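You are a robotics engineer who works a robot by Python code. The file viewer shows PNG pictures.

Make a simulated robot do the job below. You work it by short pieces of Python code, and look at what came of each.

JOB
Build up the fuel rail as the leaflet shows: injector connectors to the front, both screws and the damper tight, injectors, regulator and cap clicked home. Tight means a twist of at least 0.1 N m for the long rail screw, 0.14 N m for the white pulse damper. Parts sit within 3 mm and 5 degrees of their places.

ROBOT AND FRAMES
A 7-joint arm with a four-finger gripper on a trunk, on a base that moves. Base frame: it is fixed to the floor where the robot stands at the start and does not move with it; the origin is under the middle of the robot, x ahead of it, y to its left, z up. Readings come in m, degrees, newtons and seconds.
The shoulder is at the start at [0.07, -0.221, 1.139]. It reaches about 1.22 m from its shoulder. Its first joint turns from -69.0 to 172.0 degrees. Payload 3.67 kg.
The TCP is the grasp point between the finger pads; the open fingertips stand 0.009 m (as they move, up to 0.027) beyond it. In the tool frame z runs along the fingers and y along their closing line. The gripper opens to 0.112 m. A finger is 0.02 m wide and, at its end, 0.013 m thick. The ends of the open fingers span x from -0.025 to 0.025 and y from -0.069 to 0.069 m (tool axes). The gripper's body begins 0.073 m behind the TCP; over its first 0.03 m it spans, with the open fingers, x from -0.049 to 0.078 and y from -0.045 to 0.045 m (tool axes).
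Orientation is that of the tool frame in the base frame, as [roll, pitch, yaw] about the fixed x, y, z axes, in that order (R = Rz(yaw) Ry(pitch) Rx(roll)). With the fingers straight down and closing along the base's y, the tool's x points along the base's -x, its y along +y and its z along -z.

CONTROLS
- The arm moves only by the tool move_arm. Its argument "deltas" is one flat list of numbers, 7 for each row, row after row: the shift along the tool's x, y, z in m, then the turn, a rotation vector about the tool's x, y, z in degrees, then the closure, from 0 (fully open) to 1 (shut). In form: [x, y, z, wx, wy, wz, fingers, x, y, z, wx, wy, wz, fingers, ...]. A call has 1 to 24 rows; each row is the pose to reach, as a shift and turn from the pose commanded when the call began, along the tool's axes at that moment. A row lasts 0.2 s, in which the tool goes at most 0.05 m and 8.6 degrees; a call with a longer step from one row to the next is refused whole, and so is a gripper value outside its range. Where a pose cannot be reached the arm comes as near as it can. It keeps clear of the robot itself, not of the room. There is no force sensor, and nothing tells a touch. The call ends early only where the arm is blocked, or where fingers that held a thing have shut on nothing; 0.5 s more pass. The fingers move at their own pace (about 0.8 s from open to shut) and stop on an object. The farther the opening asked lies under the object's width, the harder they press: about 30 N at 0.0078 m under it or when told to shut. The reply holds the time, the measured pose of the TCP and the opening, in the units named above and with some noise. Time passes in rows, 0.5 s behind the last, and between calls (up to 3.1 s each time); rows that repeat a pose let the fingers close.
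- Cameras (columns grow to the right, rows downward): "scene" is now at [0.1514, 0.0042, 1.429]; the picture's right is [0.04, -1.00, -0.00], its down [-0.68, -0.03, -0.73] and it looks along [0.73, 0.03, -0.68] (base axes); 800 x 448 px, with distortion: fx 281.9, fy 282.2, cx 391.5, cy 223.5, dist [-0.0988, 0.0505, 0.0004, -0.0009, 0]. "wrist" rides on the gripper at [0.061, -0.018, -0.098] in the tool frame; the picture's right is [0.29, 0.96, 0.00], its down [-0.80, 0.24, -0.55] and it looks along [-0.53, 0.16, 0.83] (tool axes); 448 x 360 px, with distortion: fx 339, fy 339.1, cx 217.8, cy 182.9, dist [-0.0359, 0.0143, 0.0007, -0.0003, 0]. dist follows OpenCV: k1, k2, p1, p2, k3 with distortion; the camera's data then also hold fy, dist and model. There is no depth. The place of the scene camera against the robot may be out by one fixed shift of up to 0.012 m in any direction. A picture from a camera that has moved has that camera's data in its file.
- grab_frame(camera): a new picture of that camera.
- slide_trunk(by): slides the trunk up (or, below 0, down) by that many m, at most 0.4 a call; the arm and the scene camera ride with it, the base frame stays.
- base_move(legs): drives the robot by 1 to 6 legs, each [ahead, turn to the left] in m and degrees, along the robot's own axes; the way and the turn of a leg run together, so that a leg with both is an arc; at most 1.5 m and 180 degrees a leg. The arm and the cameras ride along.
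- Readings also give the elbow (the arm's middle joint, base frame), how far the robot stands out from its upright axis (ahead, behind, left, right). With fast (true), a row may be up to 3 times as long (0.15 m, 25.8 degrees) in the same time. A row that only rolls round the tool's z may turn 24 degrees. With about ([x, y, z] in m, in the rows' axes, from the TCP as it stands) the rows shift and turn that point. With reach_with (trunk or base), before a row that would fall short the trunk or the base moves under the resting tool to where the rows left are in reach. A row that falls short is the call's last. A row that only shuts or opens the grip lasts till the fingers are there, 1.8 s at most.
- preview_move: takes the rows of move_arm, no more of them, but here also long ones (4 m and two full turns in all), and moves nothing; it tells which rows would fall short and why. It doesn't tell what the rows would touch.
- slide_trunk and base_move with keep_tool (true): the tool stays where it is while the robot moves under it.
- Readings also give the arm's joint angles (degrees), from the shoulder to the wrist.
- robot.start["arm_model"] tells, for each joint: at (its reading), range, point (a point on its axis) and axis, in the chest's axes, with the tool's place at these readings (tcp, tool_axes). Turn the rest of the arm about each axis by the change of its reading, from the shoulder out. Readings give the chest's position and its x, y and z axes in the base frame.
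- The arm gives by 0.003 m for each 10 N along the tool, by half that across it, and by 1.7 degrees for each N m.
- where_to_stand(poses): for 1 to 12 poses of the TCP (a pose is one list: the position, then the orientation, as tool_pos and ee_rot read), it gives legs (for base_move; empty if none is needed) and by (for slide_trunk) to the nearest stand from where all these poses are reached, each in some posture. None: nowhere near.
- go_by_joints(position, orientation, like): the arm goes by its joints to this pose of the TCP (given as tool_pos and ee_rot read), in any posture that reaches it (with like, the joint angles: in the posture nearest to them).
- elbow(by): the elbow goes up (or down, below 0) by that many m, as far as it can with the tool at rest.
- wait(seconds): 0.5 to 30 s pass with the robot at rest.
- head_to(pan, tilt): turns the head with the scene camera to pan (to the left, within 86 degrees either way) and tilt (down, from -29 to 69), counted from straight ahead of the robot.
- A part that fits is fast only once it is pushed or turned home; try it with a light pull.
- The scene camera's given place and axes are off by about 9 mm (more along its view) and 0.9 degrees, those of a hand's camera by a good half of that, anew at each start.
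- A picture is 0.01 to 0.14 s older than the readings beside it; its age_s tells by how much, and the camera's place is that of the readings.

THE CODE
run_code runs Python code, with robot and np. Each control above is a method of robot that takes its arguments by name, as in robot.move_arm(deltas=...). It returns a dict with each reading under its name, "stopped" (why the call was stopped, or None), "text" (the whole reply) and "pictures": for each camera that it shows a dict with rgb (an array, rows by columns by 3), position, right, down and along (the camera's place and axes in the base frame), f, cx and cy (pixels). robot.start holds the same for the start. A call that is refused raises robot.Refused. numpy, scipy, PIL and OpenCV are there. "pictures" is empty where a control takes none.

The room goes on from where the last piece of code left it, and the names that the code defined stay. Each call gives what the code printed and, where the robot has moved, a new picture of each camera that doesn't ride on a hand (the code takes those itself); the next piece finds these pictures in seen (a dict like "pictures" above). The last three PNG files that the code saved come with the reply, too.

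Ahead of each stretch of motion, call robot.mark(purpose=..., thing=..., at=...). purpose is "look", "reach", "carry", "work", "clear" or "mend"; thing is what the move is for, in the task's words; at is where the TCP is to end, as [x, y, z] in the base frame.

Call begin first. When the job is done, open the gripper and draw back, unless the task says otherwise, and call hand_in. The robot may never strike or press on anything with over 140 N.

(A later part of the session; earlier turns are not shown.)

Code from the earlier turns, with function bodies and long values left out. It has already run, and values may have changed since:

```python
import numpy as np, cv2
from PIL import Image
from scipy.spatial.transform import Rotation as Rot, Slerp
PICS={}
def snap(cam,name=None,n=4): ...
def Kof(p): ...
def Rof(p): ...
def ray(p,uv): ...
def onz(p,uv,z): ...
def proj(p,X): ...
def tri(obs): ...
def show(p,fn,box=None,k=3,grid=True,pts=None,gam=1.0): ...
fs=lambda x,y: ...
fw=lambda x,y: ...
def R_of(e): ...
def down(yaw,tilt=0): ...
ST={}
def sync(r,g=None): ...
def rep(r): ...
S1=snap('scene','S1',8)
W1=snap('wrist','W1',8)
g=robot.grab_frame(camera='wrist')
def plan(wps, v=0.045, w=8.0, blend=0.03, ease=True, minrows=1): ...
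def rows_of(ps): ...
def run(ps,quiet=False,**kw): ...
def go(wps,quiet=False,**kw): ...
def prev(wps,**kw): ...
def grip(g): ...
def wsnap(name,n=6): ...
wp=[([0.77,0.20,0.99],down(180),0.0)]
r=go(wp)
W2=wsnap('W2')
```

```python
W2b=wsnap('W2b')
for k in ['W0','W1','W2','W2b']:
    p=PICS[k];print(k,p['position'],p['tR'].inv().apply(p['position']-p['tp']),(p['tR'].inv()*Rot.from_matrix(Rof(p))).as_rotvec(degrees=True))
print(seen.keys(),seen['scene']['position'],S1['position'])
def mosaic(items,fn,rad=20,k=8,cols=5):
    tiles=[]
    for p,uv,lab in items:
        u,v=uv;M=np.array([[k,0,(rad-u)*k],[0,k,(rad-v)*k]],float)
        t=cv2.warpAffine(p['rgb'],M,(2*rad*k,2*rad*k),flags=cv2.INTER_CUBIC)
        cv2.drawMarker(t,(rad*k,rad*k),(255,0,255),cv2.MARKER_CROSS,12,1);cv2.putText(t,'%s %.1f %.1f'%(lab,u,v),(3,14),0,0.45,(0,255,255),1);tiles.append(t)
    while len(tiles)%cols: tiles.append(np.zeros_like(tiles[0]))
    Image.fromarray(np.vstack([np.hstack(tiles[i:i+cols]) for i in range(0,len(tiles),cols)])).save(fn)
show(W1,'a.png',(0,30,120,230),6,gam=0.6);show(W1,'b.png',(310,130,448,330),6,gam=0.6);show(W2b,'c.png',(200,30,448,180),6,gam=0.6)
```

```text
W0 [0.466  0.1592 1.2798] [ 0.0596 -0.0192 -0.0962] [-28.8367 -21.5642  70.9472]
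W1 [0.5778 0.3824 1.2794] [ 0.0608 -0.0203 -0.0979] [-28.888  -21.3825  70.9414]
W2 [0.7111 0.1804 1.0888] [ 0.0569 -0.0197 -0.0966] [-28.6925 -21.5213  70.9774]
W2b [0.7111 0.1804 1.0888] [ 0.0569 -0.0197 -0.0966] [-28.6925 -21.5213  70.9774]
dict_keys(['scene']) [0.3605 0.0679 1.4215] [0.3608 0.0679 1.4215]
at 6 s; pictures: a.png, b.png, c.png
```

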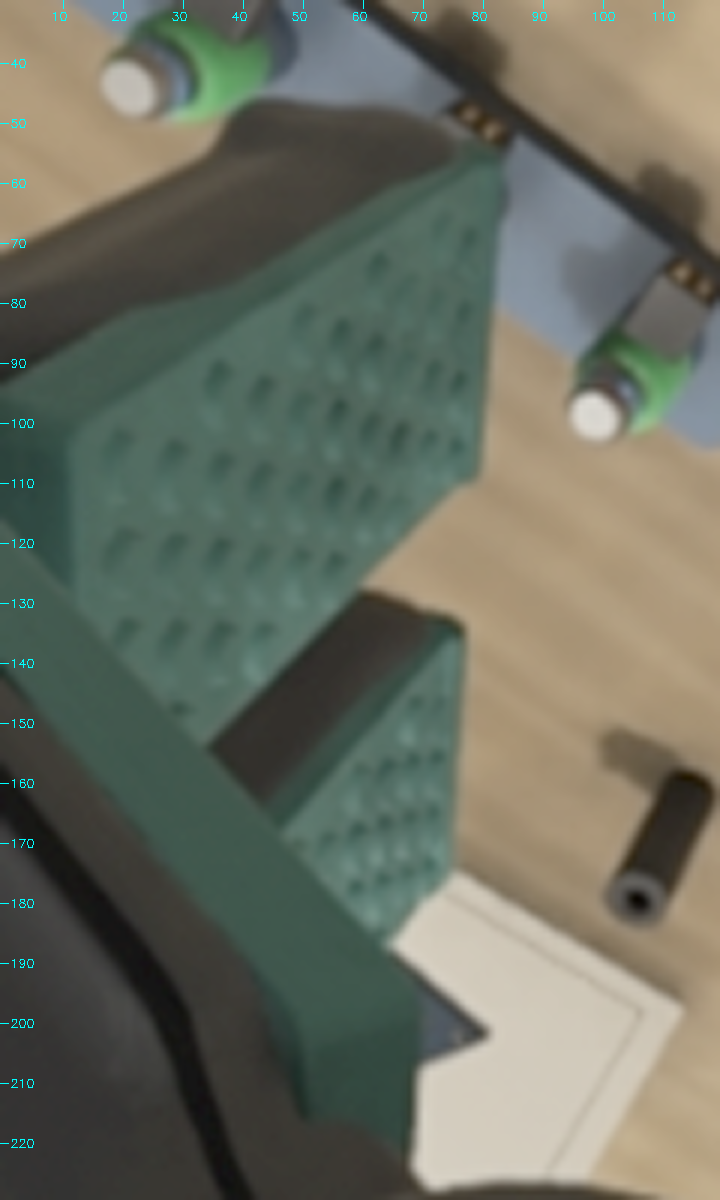

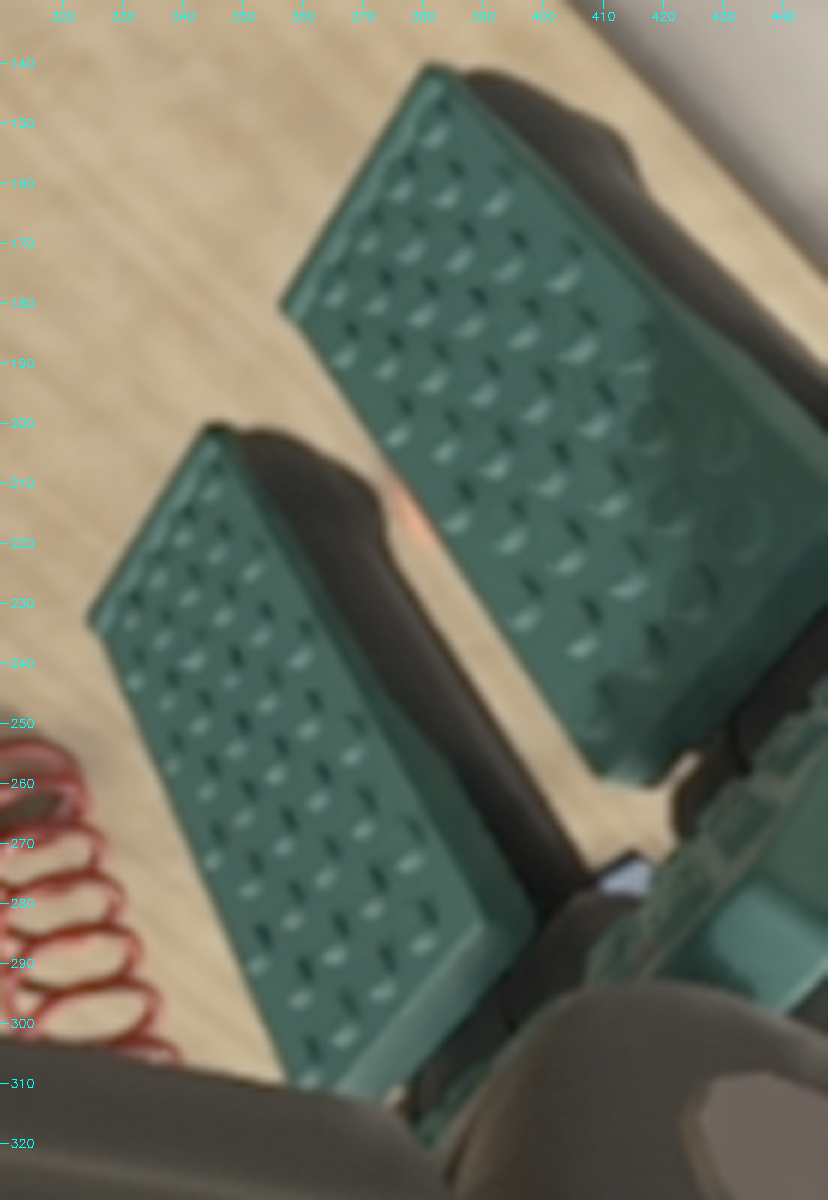

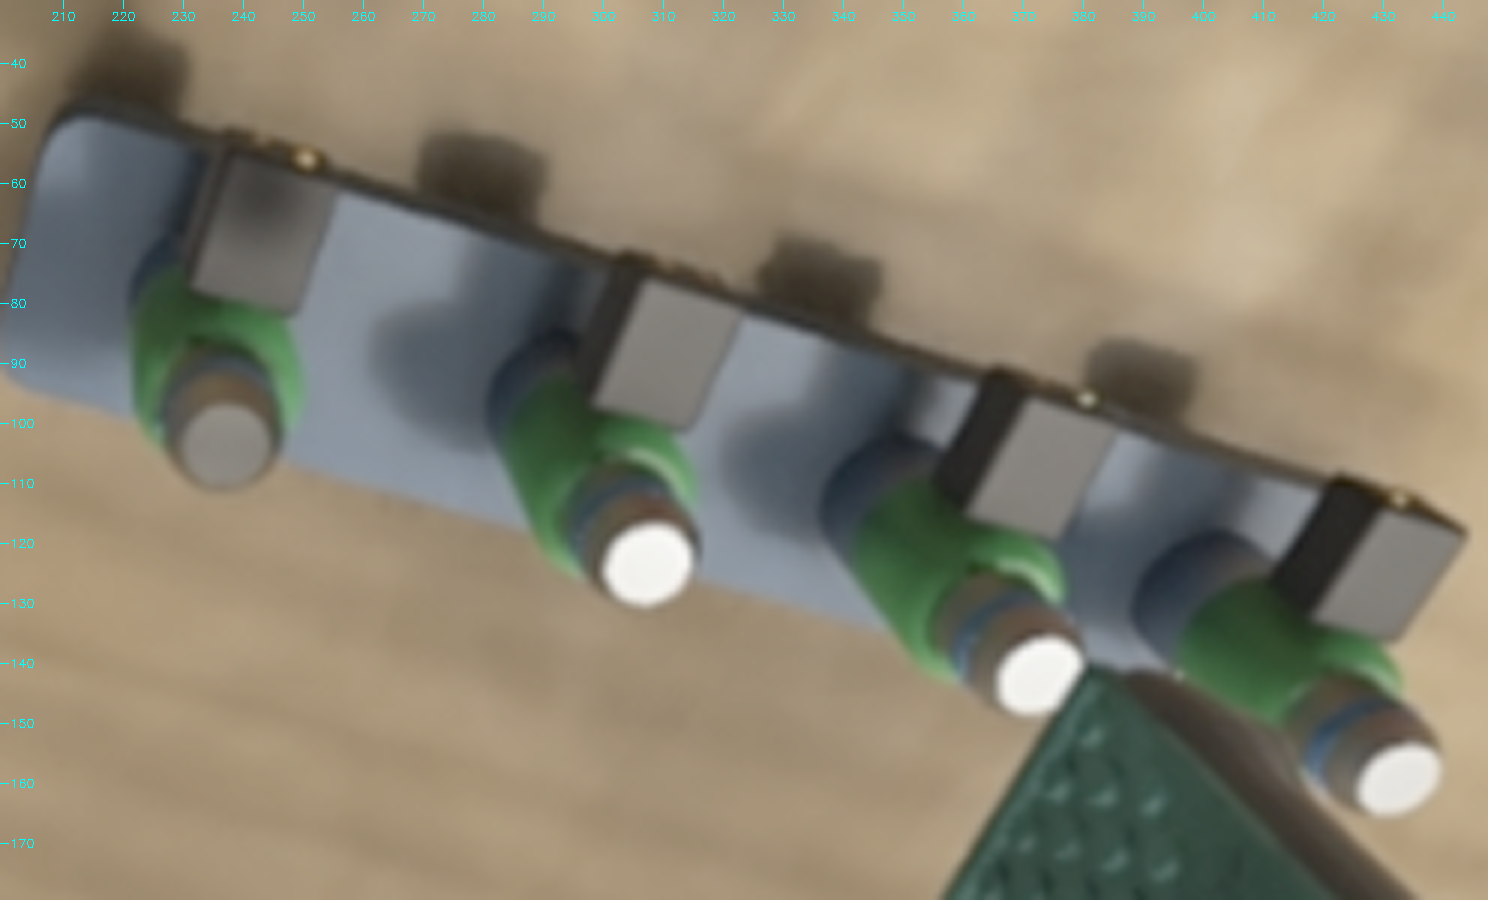

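```python
r=robot.wait(seconds=0.5);ST['r']=r;rep(r)
q=robot.grab_frame(camera='wrist')['pictures']['wrist'];print(q['position'],q['along'],q['right'])
print(r['chest position'],r['robot x, y, heading'])
AM=robot.start['arm_model']
def fk(q):
    R=Rot.identity();t=np.zeros(3);pts=[]
    for i in range(7):
        a=np.array(AM['axis'][i]);a=a/np.linalg.norm(a);c=np.array(AM['point'][i])
        pts.append(R.apply(c)+t)
        Ri=Rot.from_rotvec(a*np.radians(q[i]-AM['at'][i]));ti=c-Ri.apply(c)
        t=R.apply(ti)+t;R=R*Ri
    return R.apply(AM['tcp'])+t,R*Rot.from_matrix(np.array(AM['tool_axes']).T),pts
def fkb(r):
    p,R,_=fk(r['joint angles']);C=Rot.from_matrix(np.array(r['chest axes']).T);return C.apply(p)+r['chest position'],(C*R).as_euler('xyz',degrees=True)
print(fkb(r))
# hand-eye from fingertip corners
h=0.05615
obj=np.array([[.025,-h,.009],[.005,-h,.009],[-.005,-h,.009],[-.025,-h,.009],[.025,h,.009],[.005,h,.009],[-.005,h,.009],[-.025,h,.009]])
img=np.array([[83,55.5],[79.3,109],[77,134],[75,174.5],[381,140],[356,180.3],[344.5,200],[324,232.8]])
Rc0=(W1['tR'].inv()*Rot.from_matrix(Rof(W1)));print(Rc0.as_matrix().T)
def toolcam(t,R):
    p=dict(W1);M=R.as_matrix();p.update(position=np.array(t),right=M[:,0],down=M[:,1],along=M[:,2]);return p
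TC=toolcam([0.061,-0.018,-0.098],Rc0)
print(proj(TC,obj)-img)
for uv,o_ in zip(img,obj):
    o,d=ray(TC,uv);print(o+d*(o_[1]-o[1])/d[1], onz(TC,uv,0.009))
```

```text
t 6.3 pos [0.7687 0.2004 0.9927] rot [-180.0, 0.0, -180.0] w 0.1123 stop None q [156.4, 0.8, 18.0, 126.2, -14.8, -32.4, 53.3]
   meas-cmd mm [-1.3  0.4  2.7] deg [ 0. -0. -0.]
[0.7105 0.1817 1.0895] [ 0.5307  0.158  -0.8327] [-0.2882  0.9576 -0.002 ]
[0.218, 0.0465, 1.14] [0.2201, 0.0449, 24.2]
(array([0.7691, 0.1992, 0.9944]), array([-179.908 ,   -0.0347,  179.8907]))
[[ 0.2898  0.9571 -0.0007]
 [-0.7973  0.2409 -0.5534]
 [-0.5295  0.161   0.8329]]
[[-19.6717  -2.9631]
 [-19.1484   3.0276]
 [-18.1514   3.9026]
 [-18.31     8.8605]
 [  5.8784   7.5659]
 [  2.6965  11.1357]
 [  1.6431  10.8811]
 [ -0.3756  12.7996]]
[ 0.0194 -0.0562  0.0284] [ 0.0258 -0.0503  0.009 ]
[-0.0022 -0.0562  0.0295] [ 0.0079 -0.05    0.009 ]
[-0.0134 -0.0562  0.0292] [-0.0016 -0.0501  0.009 ]
[-0.0353 -0.0562  0.031 ] [-0.0189 -0.0496  0.009 ]
[0.0252 0.0561 0.0146] [0.027  0.0525 0.009 ]
[0.0066 0.0561 0.0145] [0.0093 0.0525 0.009 ]
[-0.0032  0.0561  0.014 ] [-0.0003  0.0528  0.009 ]
[-0.0219  0.0561  0.0139] [-0.0182  0.0529  0.009 ]
at 6 s; pictures: scene
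```

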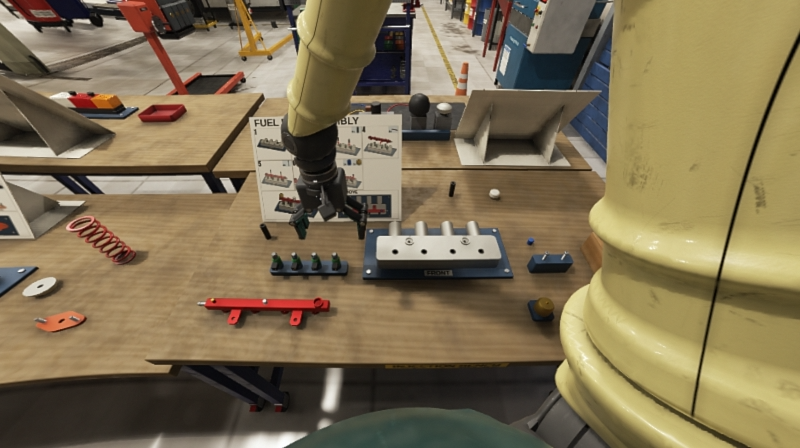

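```python
from scipy.optimize import least_squares
def f(x):
    c=toolcam(np.array([0.061,-0.018,-0.098])+x[:3],Rot.from_rotvec(x[3:6])*Rc0)
    return np.r_[(proj(c,obj)-img).ravel()/0.7,x[:3]/0.005,x[3:6]/np.radians(0.5)]
s=least_squares(f,np.zeros(6));print(s.x[:3],np.degrees(s.x[3:]),s.fun[:16]*.7)
W2c=wsnap('W2c')
a=cv2.cvtColor(W2b['rgb'][0:200,100:350],cv2.COLOR_RGB2GRAY).astype(np.float32);b=cv2.cvtColor(W2c['rgb'][0:200,100:350],cv2.COLOR_RGB2GRAY).astype(np.float32)
print(cv2.findTransformECC(a,b,np.eye(2,3,dtype=np.float32),cv2.MOTION_TRANSLATION))
def blob(p,uv,rad=8,dark=False,th=None):
    from scipy import ndimage as ni
    k=6;u,v=uv;M=np.array([[k,0,(rad-u)*k],[0,k,(rad-v)*k]],float)
    g=cv2.warpAffine(p['rgb'].min(2).astype(np.float32) if not dark else p['rgb'].max(2).astype(np.float32),M,(2*rad*k,2*rad*k),flags=cv2.INTER_CUBIC)
    if dark: g=-g
    c=g[rad*k-3:rad*k+4,rad*k-3:rad*k+4].mean()
    yy,xx=np.mgrid[:2*rad*k,:2*rad*k];ring=np.abs(np.hypot(xx-rad*k,yy-rad*k)-rad*k*.85)<k
    t=(c+np.median(g[ring]))/2 if th is None else (-th if dark else th)
    l,_=ni.label(g>t);m=l==l[rad*k,rad*k]
    return np.array([xx[m].mean()/k-rad+u,yy[m].mean()/k-rad+v])
OBS={}
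def ob(n,k,uv,**kw):
    OBS[(n,k)]=blob(PICS[k],uv,**kw) if kw else np.array(uv,float)
f1=lambda x,y:((x+.5)/4-.5+180,(y+.5)/4-.5+170)
for n,uv in [('i1',(858,692)),('i2',(770,675)),('i3',(678,655)),('i4',(582,634)),('bFL',(447,517)),('nip',(933,493))]: ob(n,'W0',fw(*uv),rad=6)
ob('bBL','W0',fw(410,701));ob('h1','W0',fw(294,580),rad=7,dark=True);ob('s1','W0',fw(888,832));ob('tA','W0',fw(813,376),rad=5,dark=True);ob('tB','W0',fw(1078,450),rad=5,dark=True)
for n,uv in [('i1',(297,297)),('i3',(65,133)),('nip',(458,56))]: ob(n,'W1',fw(*uv),rad=8)
ob('s1','W1',fw(318,540));ob('tB','W1',fw(654,105),rad=6,dark=True)
for n,uv in [('i1',(1299,479)),('i2',(1119,427)),('i3',(924,371)),('bFL',(406,92)),('bBL',(342,540))]: ob(n,'W2c',fw(*uv),rad=12)
ob('i4','W2c',(237,103.6))
mosaic([(PICS[k],uv,n+k) for (n,k),uv in OBS.items()],'m.png',rad=12,k=9,cols=7)
```

```text
[ 0.0027 -0.0022 -0.0097] [ 0.0891 -0.4408  0.6781] [ 0.0079 -0.7069 -0.0859  0.3132  0.6104 -0.7358 -0.1263  1.2058  0.2744 -0.4141 -0.2575  0.8096 -0.2017 -0.3607 -0.3463  0.1228]
(0.9945461807713839, array([[ 1.    ,  0.    ,  0.3786],
       [ 0.    ,  1.    , -0.6393]], dtype=float32))
at 6 s; pictures: m.png
```

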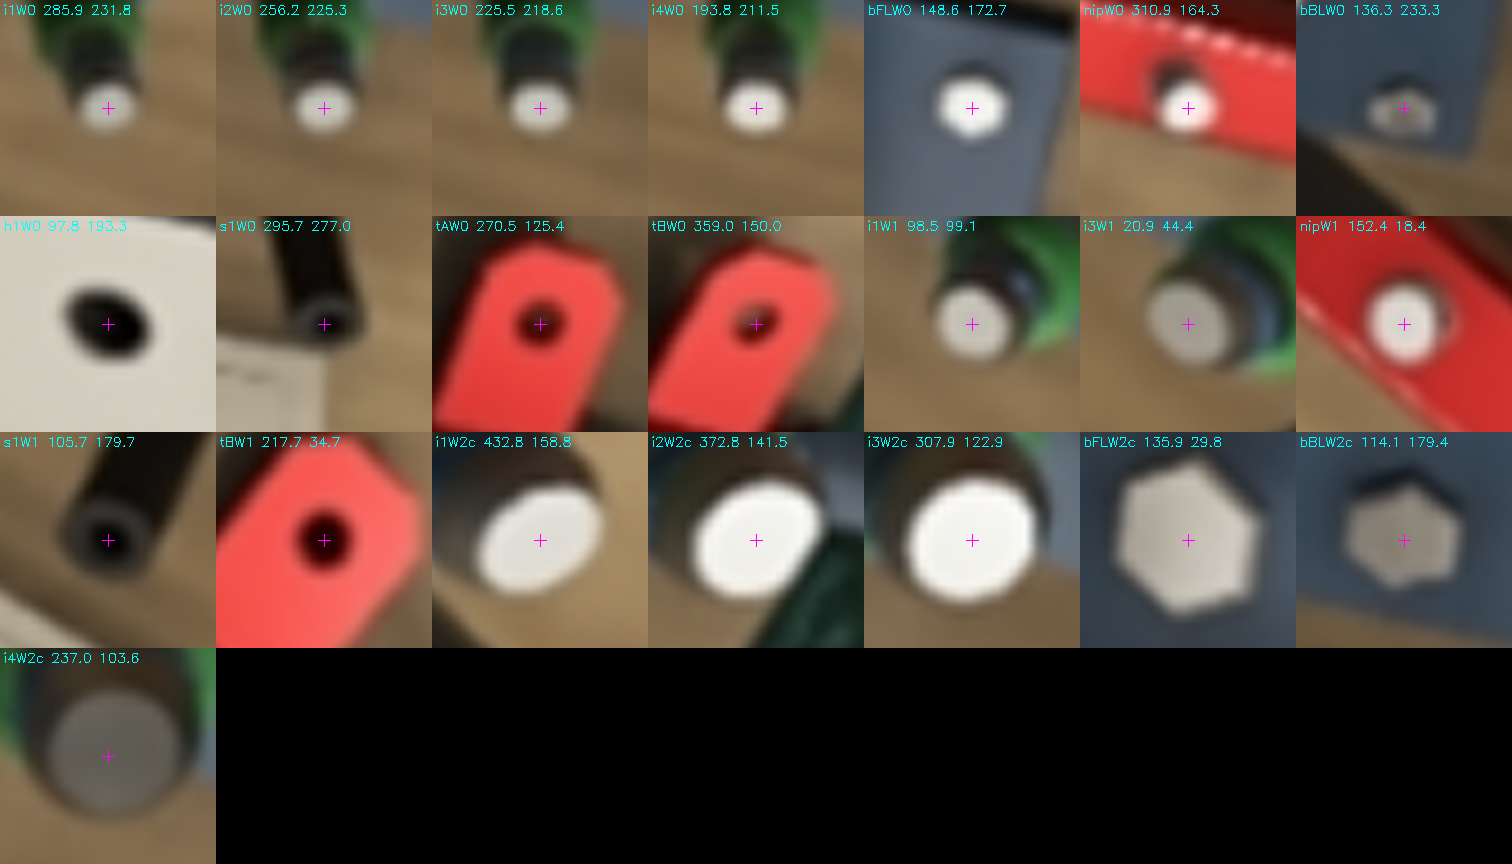

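```python
ob('i4','W2c',(237.5,103.0));ob('bBL','W0',(136.1,234.0));ob('s1','W0',(295.9,276.7));ob('s1','W1',(105.5,179.5));ob('i2','W2c',(372.9,141.6));ob('tB','W0',(359,149.6))
for n,uv in [('i1',(376,510)),('i2',(440,511)),('i3',(504,512)),('i4',(570,513)),('bFL',(679,579)),('bBL',(699,467)),('bBR',(1113,474)),('bFR',(1141,589)),('nip',(336,645))]: ob(n,'S0',fs(*uv),rad=4)
for n,uv in [('h1',(768,515)),('h2',(863,517)),('h3',(958,519)),('h4',(1053,521)),('tA',(432,704)),('tB',(233,697))]: ob(n,'S0',fs(*uv),rad=5 if n[0]=='h' else 3,dark=True)
for n,uv in [('i1',(377,336)),('i2',(456,335)),('i3',(536,336)),('i4',(617,336)),('bFL',(755,406)),('bBL',(765,243)),('bBR',(1258,241)),('bFR',(1307,402)),('nip',(338,522))]: ob(n,'S1',f1(*uv),rad=4)
for n,uv in [('h1',(860,327)),('h2',(976,326)),('h3',(1090,326)),('h4',(1204,325)),('tA',(461,599)),('tB',(213,594))]: ob(n,'S1',f1(*uv),rad=5 if n[0]=='h' else 4,dark=True)
FIMG=img.copy()
HE={'t':np.array([0.061,-0.019,-0.103]),'R':Rc0};PT={};CAM={};SC={'x':np.zeros(6)}
def setpose(p,t,R):
    p=dict(p);M=R.as_matrix();p.update(position=np.array(t),right=M[:,0],down=M[:,1],along=M[:,2]);return p
def wcam(p,he=None,d=np.zeros(6)):
    he=he or HE;R=Rot.from_rotvec(d[3:])*p['tR'];return setpose(p,p['tp']+d[:3]+R.apply(he['t']),R*he['R'])
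def scam(p,x=None,d=np.zeros(6)):
    x=SC['x'] if x is None else x;R=Rot.from_matrix(Rof(p));return setpose(p,p['position']+R.apply(x[:3])+d[:3],R*Rot.from_rotvec(x[3:]+d[3:]))
def tcam(p): return setpose(p,HE['t'],HE['R'])
SAMEZ=[['i1','i2','i3','i4'],['bFL','bBL','bBR','bFR'],['h1','h2','h3','h4'],['tA','tB']]
EXTRA=[]
def BA(verbose=True):
    from collections import Counter
    cnt=Counter(n for n,k in OBS);names=sorted(n for n in cnt if cnt[n]>=2);views=sorted({k for n,k in OBS if n in names})
    cam0=lambda k: wcam(PICS[k]) if k[0]=='W' else scam(PICS[k])
    X0=np.array([PT[n] if n in PT else tri([(cam0(k),uv) for (m,k),uv in OBS.items() if m==n])[0] for n in names])
    ix={k:[names.index(n) for (n,kk) in OBS if kk==k and n in names] for k in views};uvs={k:np.array([uv for (n,kk),uv in OBS.items() if kk==k and n in names]) for k in views}
    t0=np.array([0.0595,-0.019,-0.097]);nv=len(views)
    def un(x):
        he={'t':t0+x[:3]*.004,'R':Rot.from_rotvec(x[3:6]*np.radians(.5))*Rc0};sx=np.r_[x[6:9]*.009,x[9:12]*np.radians(.9)]
        D=x[16:16+6*nv].reshape(nv,6);X=X0+x[16+6*nv:].reshape(-1,3)*.001
        cams={k:(wcam(PICS[k],he,np.r_[D[i,:3]*.0004,D[i,3:]*np.radians(.06)]) if k[0]=='W' else scam(PICS[k],sx,np.r_[D[i,:3]*.001,D[i,3:]*np.radians(.1)])) for i,k in enumerate(views)}
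        return he,sx,cams,X
    def fo(x):
        zt=.009+x[12]*.001;h=.056+x[13]*.0005;a=.025+x[14]*.0005;b=.005+x[15]*.0005
        return np.array([[xx,s*h,zt] for s in(-1,1) for xx in(a,b,-b,-a)])
    def f(x):
        he,sx,cams,X=un(x);res=[x[:16+6*nv]]
        res.append((proj(toolcam(he['t'],he['R']),fo(x))-FIMG).ravel()/.8)
        for k in views: res.append((proj(cams[k],X[ix[k]])-uvs[k]).ravel()/.35)
        for g in SAMEZ:
            z=np.array([X[names.index(n),2] for n in g if n in names])
            if len(z)>1: res.append((z-z.mean())/.0002)
        for e in EXTRA: res.append(e(he,dict(zip(names,X))))
        return np.concatenate(res)
    s=least_squares(f,np.zeros(16+6*nv+3*len(names)),loss='soft_l1',f_scale=2);he,sx,cams,X=un(s.x)
    HE.update(he);SC['x']=sx;CAM.update(cams);PT.update(zip(names,X));sd=np.sqrt(np.diag(np.linalg.inv(s.jac.T@s.jac)))
    print('HE',he['t'],'sd',sd[:3]*4,'rot',s.x[3:6]*.5,'sd',sd[3:6]*.5,'scene',sx,'fing',s.x[12:16])
    if verbose:
        for i,k in enumerate(views): print(k,'rms %.2f'%np.sqrt(np.mean((proj(cams[k],X[ix[k]])-uvs[k])**2)),s.x[16+6*i:22+6*i].round(1))
        for i,n in enumerate(names): print(n,X[i],sd[16+6*nv+3*i:19+6*nv+3*i].round(1))
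BA()
```

```text
HE [ 0.0616 -0.0213 -0.107 ] sd [0.5923 0.3907 1.3934] rot [-0.3288  0.3186  0.4518] sd [0.1134 0.1243 0.0944] scene [-0.0013 -0.0114  0.0016  0.002  -0.0057  0.0071] fing [ 0.462  -0.2448 -1.075   0.2824]
S0 rms 0.17 [-0.1  0.  -0.  -0.1 -0.1 -0.1]
S1 rms 0.08 [ 0.2 -0.   0.1  0.1  0.1  0.1]
W0 rms 0.12 [ 0.1  0.6 -0.3  0.5  0.   0.2]
W1 rms 0.12 [-0.4  0.   0.2 -0.1  0.3  0. ]
W2c rms 0.08 [ 0.2 -0.6  0.  -0.5 -0.2 -0.1]
bBL [0.8982 0.1359 0.8334] [1.5 0.8 2. ]
bBR [ 0.8999 -0.2149  0.8334] [2.4 2.2 2. ]
bFL [0.7634 0.1351 0.8334] [0.9 0.7 2. ]
bFR [ 0.764  -0.2148  0.8334] [2.1 1.9 2. ]
h1 [0.7993 0.0682 0.8675] [2.3 0.9 3. ]
h2 [ 0.7993 -0.0037  0.8675] [2.5 1.2 3. ]
h3 [ 0.7995 -0.0757  0.8675] [2.6 1.5 3. ]
h4 [ 0.7995 -0.1478  0.8675] [2.7 1.8 3. ]
i1 [0.7773 0.3647 0.8872] [0.9 0.8 1.7]
i2 [0.7775 0.3148 0.8872] [0.9 0.8 1.7]
i3 [0.7777 0.2649 0.8871] [0.9 0.7 1.7]
i4 [0.7778 0.2147 0.8872] [0.9 0.6 1.7]
nip [0.6652 0.362  0.8623] [0.9 0.8 2.1]
s1 [0.8861 0.4332 0.8709] [1.9 1.1 2.6]
tA [0.633  0.29   0.8377] [1.1 0.8 2.2]
tB [0.6327 0.4336 0.8377] [1.  0.9 2.2]
at 6 s; pictures: none, as the robot has not moved
```

```python
def circ(c,r,n=40):
    a=np.linspace(0,2*np.pi,n);return np.array(c)+np.c_[r*np.cos(a),r*np.sin(a),0*a]
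def over(p,fn,curves,box=None,k=3,gam=0.7):
    show(p,fn,box,k,gam=gam);c=np.array(Image.open(fn));x0,y0=(box or (0,0))[:2]
    cols=[(255,0,255),(255,255,0),(0,255,255),(255,128,0),(0,255,0)]
    for i,X in enumerate(curves):
        uv=np.atleast_2d(proj(p,X));q=((uv-[x0,y0]+.5)*k-.5)
        if len(q)==1: cv2.drawMarker(c,tuple(int(round(a)) for a in q[0]),cols[i%5],cv2.MARKER_CROSS,11,1)
        else: cv2.polylines(c,[(q*16).round().astype(np.int32)],False,cols[i%5],1,cv2.LINE_AA,4)
    Image.fromarray(c).save(fn)
def plane(p,o,ex,ey,ra,rb,res=0.0001,gam=0.7,tick=0.005,lab=(0,0)):
    # resample picture on the plane o+a*ex+b*ey ; a grows right, b grows up
    a=np.arange(ra[0],ra[1],res);b=np.arange(rb[1],rb[0],-res);A,B=np.meshgrid(a,b)
    X=np.array(o)+A[...,None]*np.array(ex)+B[...,None]*np.array(ey)
    Xc=(X-p['position'])@Rof(p);x=Xc[...,0]/Xc[...,2];y=Xc[...,1]/Xc[...,2];r2=x*x+y*y;k1,k2,p1,p2,_=p['dist']
    d=1+k1*r2+k2*r2*r2;u=p['f']*(x*d+2*p1*x*y+p2*(r2+2*x*x))+p['cx'];v=p['fy']*(y*d+p1*(r2+2*y*y)+2*p2*x*y)+p['cy']
    im=cv2.remap((255*(p['rgb']/255.)**gam).astype(np.uint8),u.astype(np.float32),v.astype(np.float32),cv2.INTER_CUBIC)
    for t in np.arange(np.ceil((ra[0]+lab[0])/tick)*tick,ra[1]+lab[0],tick):
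        X_=int(round((t-lab[0]-ra[0])/res));cv2.line(im,(X_,0),(X_,8),(0,255,255),1);cv2.putText(im,'%.0f'%(t*1000),(X_-10,20),0,0.38,(0,255,255),1)
        for s in np.arange(np.ceil((rb[0]+lab[1])/tick)*tick,rb[1]+lab[1],tick):
            Y_=int(round((rb[1]+lab[1]-s)/res));cv2.circle(im,(X_,Y_),1,(255,0,255) if abs(t-lab[0])>1e-6 else (255,255,0),-1)
    for s in np.arange(np.ceil((rb[0]+lab[1])/tick)*tick,rb[1]+lab[1],tick):
        Y_=int(round((rb[1]+lab[1]-s)/res));cv2.putText(im,'%.0f'%(s*1000),(1,Y_+4),0,0.38,(0,255,255),1)
    return im
def side(p,xy,z0,z1,hw=0.02,**kw):
    d=np.array([xy[0],xy[1],0])-p['position']*[1,1,0];d/=np.linalg.norm(d);ex=np.array([d[1],-d[0],0])
    return plane(p,[xy[0],xy[1],0],ex,[0,0,1],(-hw,hw),(z0,z1),**kw)
def top(p,c,hw=0.02,hh=None,**kw):
    # up = +x, right = -y, labels are offsets from c
    hh=hh or hw;return plane(p,c,[0,-1,0],[1,0,0],(-hw,hw),(-hh,hh),**kw)
def save(ims,fn):
    H=max(i.shape[0] for i in ims);Image.fromarray(np.hstack([np.pad(i,((0,H-i.shape[0]),(0,4),(0,0))) for i in ims])).save(fn)
save([side(CAM['W2c'],PT['i1'],.81,.90),side(CAM['W0'],PT['i1'],.81,.90),side(CAM['S1'],PT['i1'],.81,.90),side(CAM['W0'],PT['s1'],.81,.90)],'a.png')
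save([top(CAM['W2c'],[0.7775,0.29,0.872],0.1,0.04,res=0.00013,tick=.01)],'b.png')
```

```text
at 6 s; pictures: a.png, b.png
```

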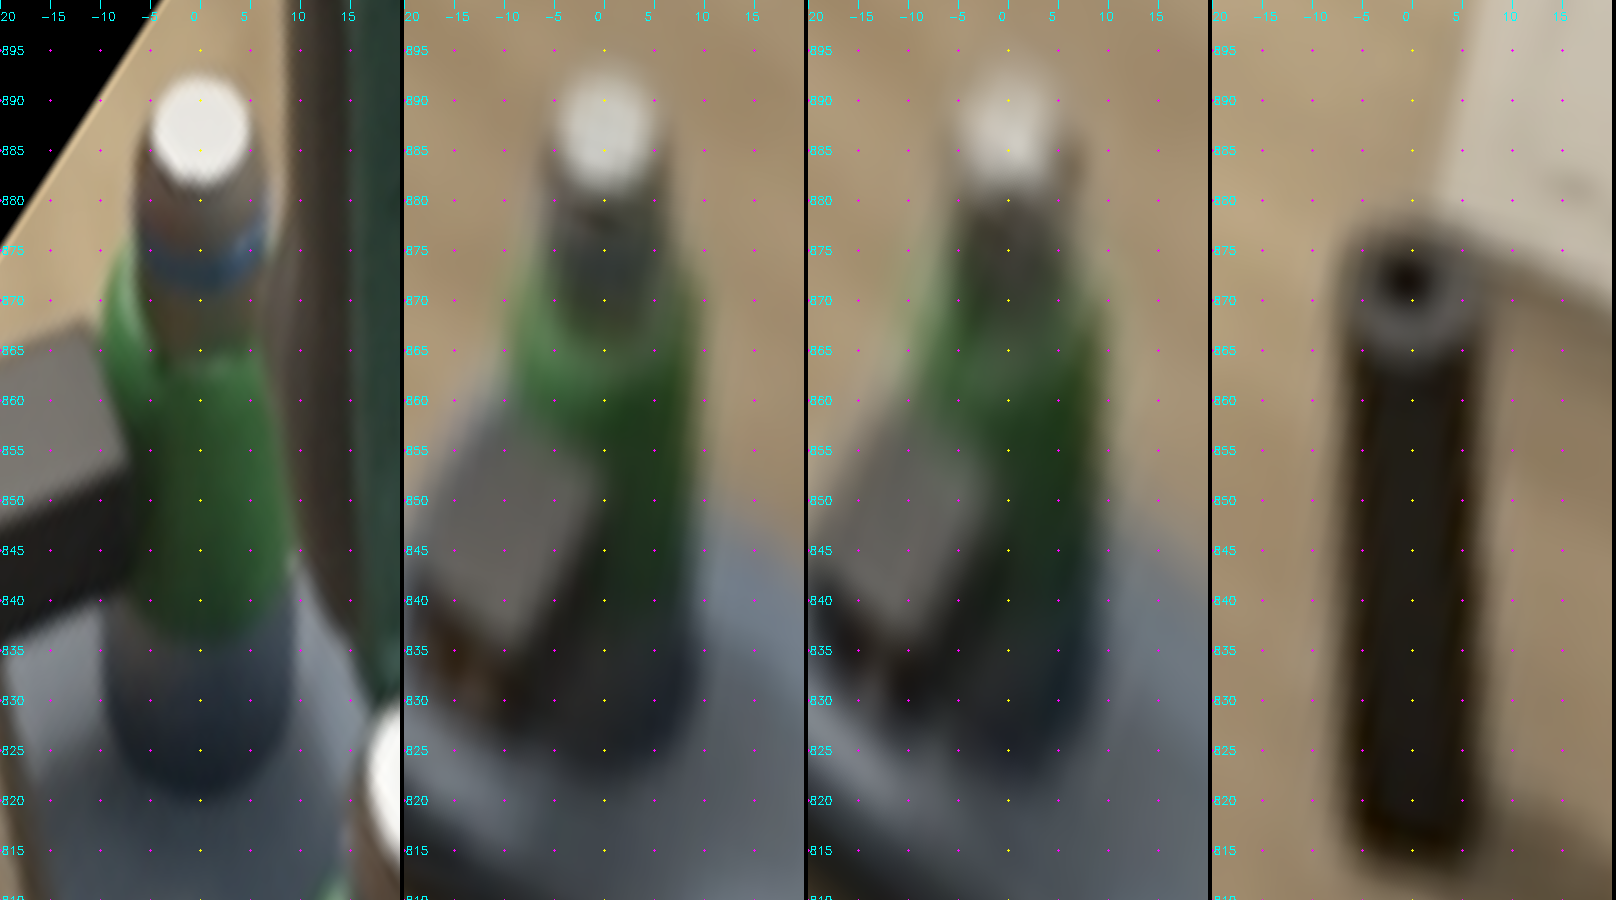

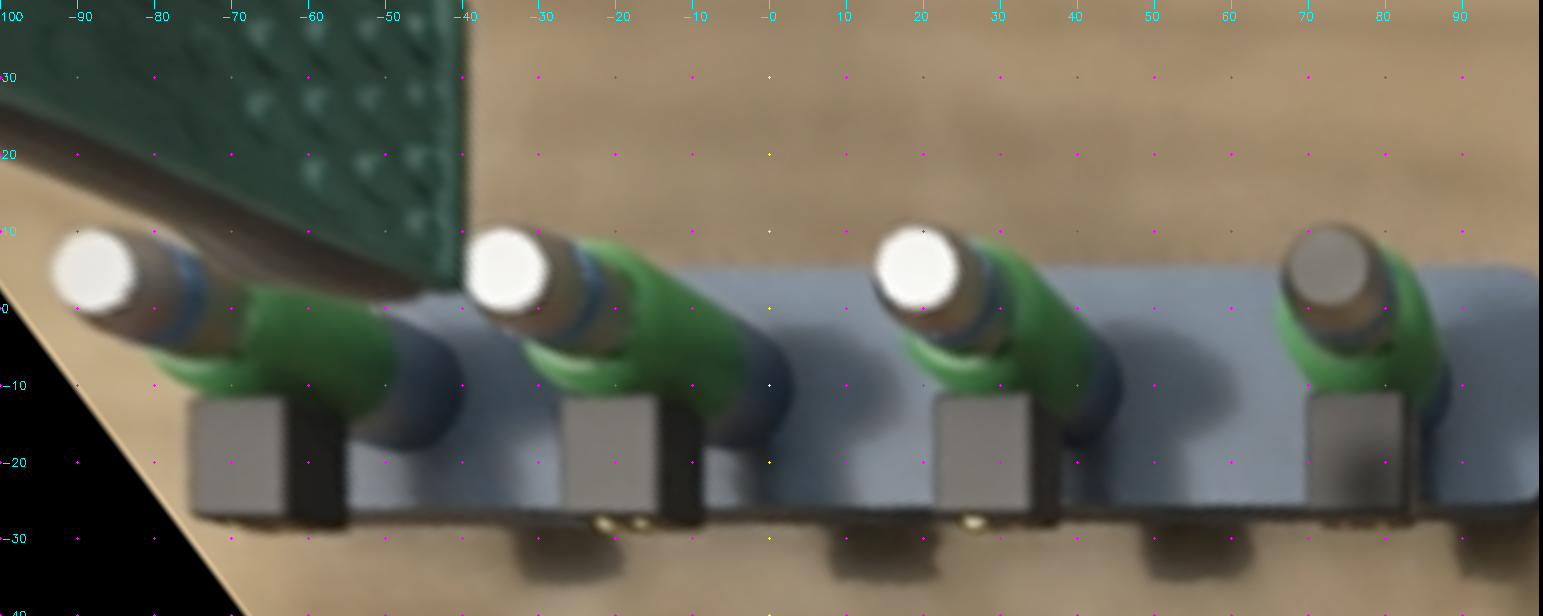

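```python
ST['p']=np.array(ST['r']['tool_pos'])
robot.mark(purpose='reach',thing='injector',at=[0.7778,0.2147,0.879])
r=go([([0.7778,0.2147,0.93],down(180),0.64)],v=0.02)
W3=wsnap('W3');c=wcam(W3)
over(c,'w.png',[circ(PT['i4'],.005),circ(PT['i3'],.005),PT['bBL'],PT['bFL'],PT['h1']])
```

```text
t 7.7 pos [0.7785 0.2138 0.9277] rot [-179.8, -0.3, -179.9] w 0.04 stop None q [149.0, -2.2, 17.2, 124.7, -15.9, -26.2, 54.7]
   meas-cmd mm [ 0.7 -0.9 -2.3] deg [ 0.2  0.3 -0.1]
at 8 s; pictures: scene, w.png
```

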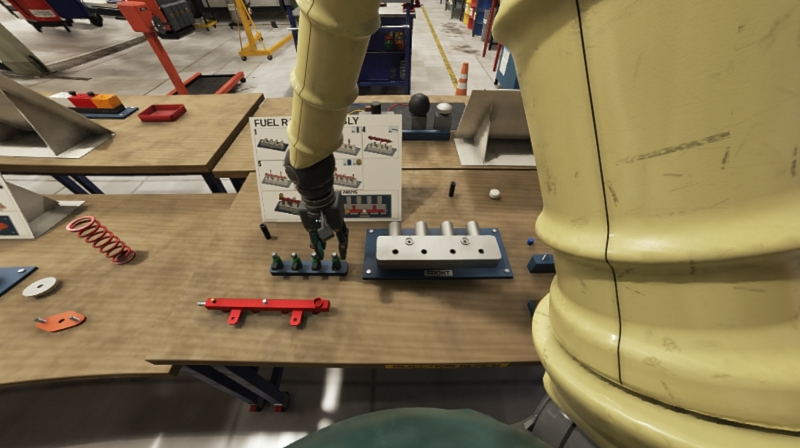

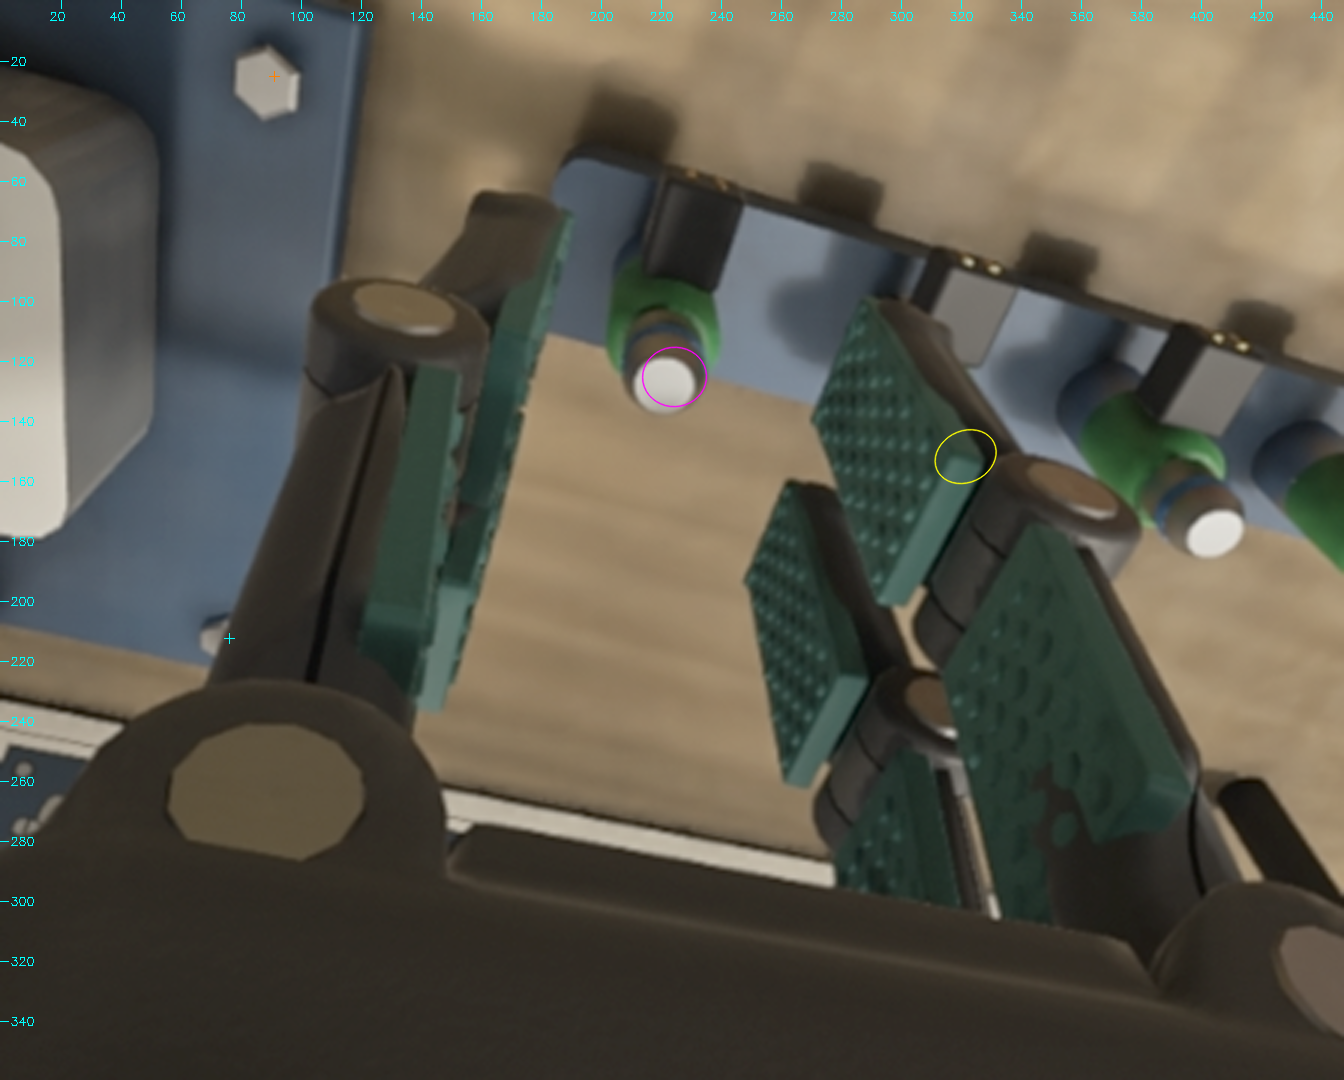

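```python
W3b=wsnap('W3b')
for k in ['W3','W3b']:
    print(blob(PICS[k],fw(664,382),rad=13),blob(PICS[k],fw(1215,533),rad=13),blob(PICS[k],fw(266,83),rad=16))
ob('i4','W3',fw(664,382),rad=13,th=150);ob('i2','W3',fw(1215,533),rad=13,th=170);ob('bFL','W3',(87.3,27.2))
u=np.array([OBS[(n,'W3')] for n in ['i4','i2','bFL']]);X=[PT[n] for n in ['i4','i2','bFL']]
print('reading',proj(wcam(W3),X)-u)
q=dict(W3);q['tp']=W3['cp'];q['tR']=W3['cR'];print('cmd',proj(wcam(q),X)-u)
Rn=Rot.concatenate([PICS[k]['tR'].inv()*Rot.from_matrix(Rof(PICS[k])) for k in ['W0','W1','W2','W2c','W3']])
print((Rn*Rc0.inv()).as_rotvec(degrees=True))
print(np.array([PICS[k]['tR'].inv().apply(PICS[k]['position']-PICS[k]['tp']) for k in ['W0','W1','W2','W2c','W3']]))
q['tR']=Rot.from_matrix(Rof(W3))*Rn.mean().inv();q['tp']=W3['position']-q['tR'].apply([0.0595,-0.019,-0.097]);print('cam',q['tp'],q['tR'].as_euler('xyz',degrees=True),proj(wcam(q),X)-u)
print(fkb(ST['r']),ST['r']['chest position'])
T=tcam(W3)
for uv in [(868,298),(812,418),(790,481),(744,581),(955,458),(882,603),(848,675),(787,785)]:
    o,d=ray(T,fw(*uv));print(o+d*(0.02-o[1])/d[1])
for uv,x in [((573,213),.025),((548,335),.005)]:
    o,d=ray(T,fw(*uv));print(o+d*(x-o[0])/d[0])
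```

```text
[220.9765 127.9044] [404.6719 177.57  ] [88.3978 28.069 ]
[220.9772 127.9055] [404.6751 177.5703] [88.3969 28.067 ]
reading [[ 3.3225 -1.549 ]
 [ 3.4013 -1.6265]
 [ 3.8378 -2.0395]]
cmd [[ 0.8097 -3.178 ]
 [-0.9984 -4.2927]
 [ 2.5673 -2.6195]]
[[ 0.1272 -0.1033  0.0604]
 [ 0.      0.      0.    ]
 [ 0.206   0.0123  0.0859]
 [ 0.1455 -0.062   0.0919]
 [ 0.0127 -0.1548  0.2387]]
[[ 0.0596 -0.0192 -0.0962]
 [ 0.0608 -0.0203 -0.0979]
 [ 0.0569 -0.0197 -0.0966]
 [ 0.0582 -0.0187 -0.0968]
 [ 0.0604 -0.018  -0.0972]]
cam [0.7778 0.2148 0.928 ] [-179.885    -0.2062  179.9571] [[ 0.8153 -1.1481]
 [ 0.8265 -1.9447]
 [ 1.7314 -1.2365]]
(array([0.7769, 0.2139, 0.929 ]), array([-179.7554,   -0.2937,  179.9231])) [0.2179, 0.0465, 1.1401]
[0.0255 0.02   0.0239]
[0.0058 0.02   0.0264]
[-0.0039  0.02    0.0244]
[-0.0243  0.02    0.0264]
[ 0.0256  0.02   -0.0212]
[ 0.0079  0.02   -0.0215]
[-0.0017  0.02   -0.0222]
[-0.0203  0.02   -0.0213]
[ 0.025  -0.0204  0.0251]
[ 0.005  -0.0196  0.0326]
at 8 s; pictures: none, as the robot has not moved
```

```python
X=onz(wcam(W3),OBS[('i4','W3')],0.8872);d=X-W3['tp'];print(d)
r=go([(ST['p']+[d[0],d[1],0.879-0.9285],None,0.64)],v=0.015)
W4=wsnap('W4');T=tcam(W4)
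over(T,'w.png',[circ([0,0,-(0.8872-W4['tp'][2])],.005),np.array([[0,0,-.03],[0,0,.06]])])
```

```text
[ 0.0004 -0.0004 -0.0405]
t 9.0 pos [0.7802 0.2131 0.878 ] rot [-179.8, -0.3, -179.9] w 0.04 stop None q [144.0, -4.4, 15.6, 124.3, -16.1, -20.9, 54.6]
   meas-cmd mm [ 1.9581 -1.2212 -2.5   ] deg [ 0.2  0.3 -0.1]
at 9 s; pictures: scene, w.png
```

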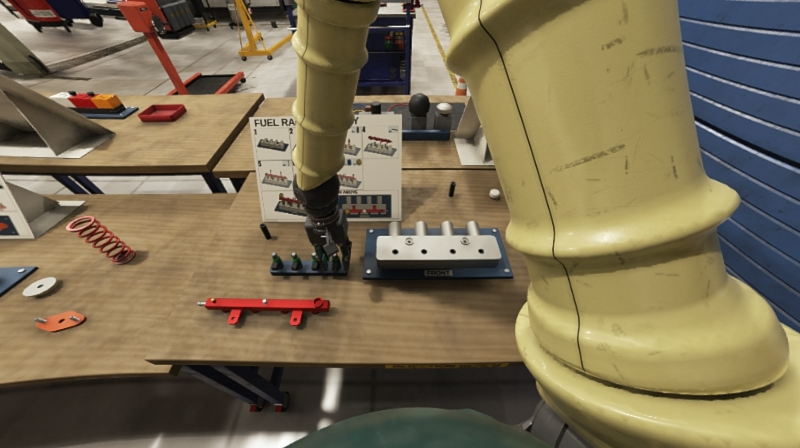

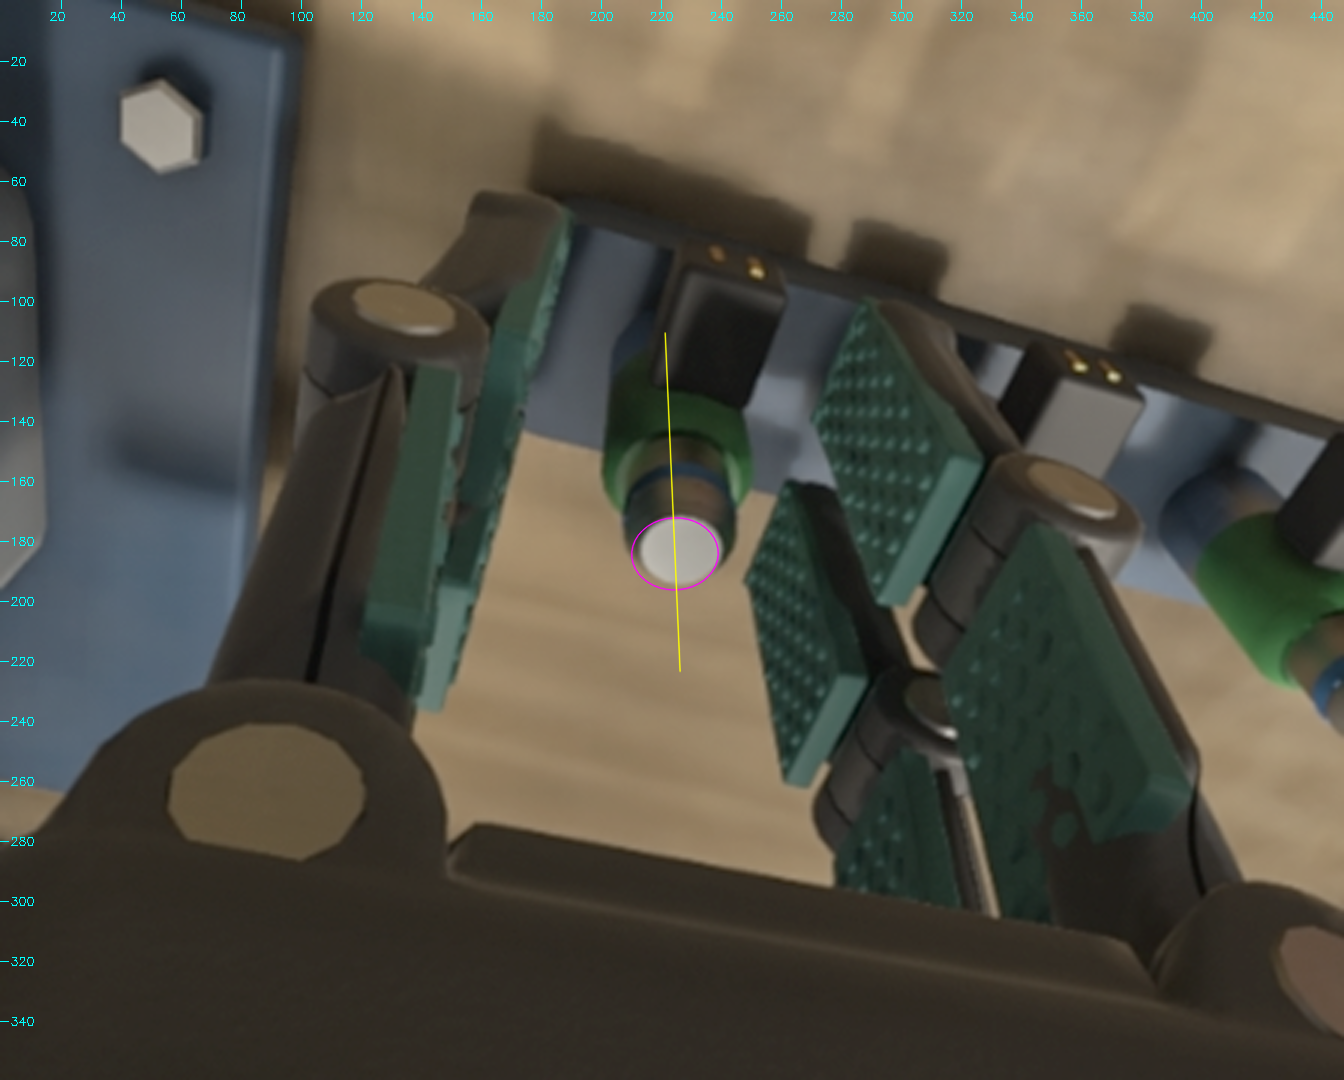

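```python
r=grip(1.0)
W5=wsnap('W5');T=tcam(W5)
over(T,'w.png',[circ([0,0,-(0.8872-W4['tp'][2])],.005),np.array([[0,0,-.03],[0,0,.06]])])
ob('i4','W4',fw(678,551),rad=18,th=130);ob('bFL','W4',(52.3,42.0))
mosaic([(PICS[k],uv,n+k) for (n,k),uv in OBS.items() if k in('W3','W4')],'m.png',rad=18,k=8,cols=5)
```

```text
t 9.7 pos [0.7779 0.2141 0.878 ] rot [-179.8, 0.2, -180.0] w 0.0166 stop None q [144.2, -4.8, 15.5, 124.6, -16.1, -20.3, 54.8]
   meas-cmd mm [-0.3419 -0.2212 -2.5   ] deg [ 0.2 -0.2  0. ]
at 10 s; pictures: scene, w.png, m.png
```

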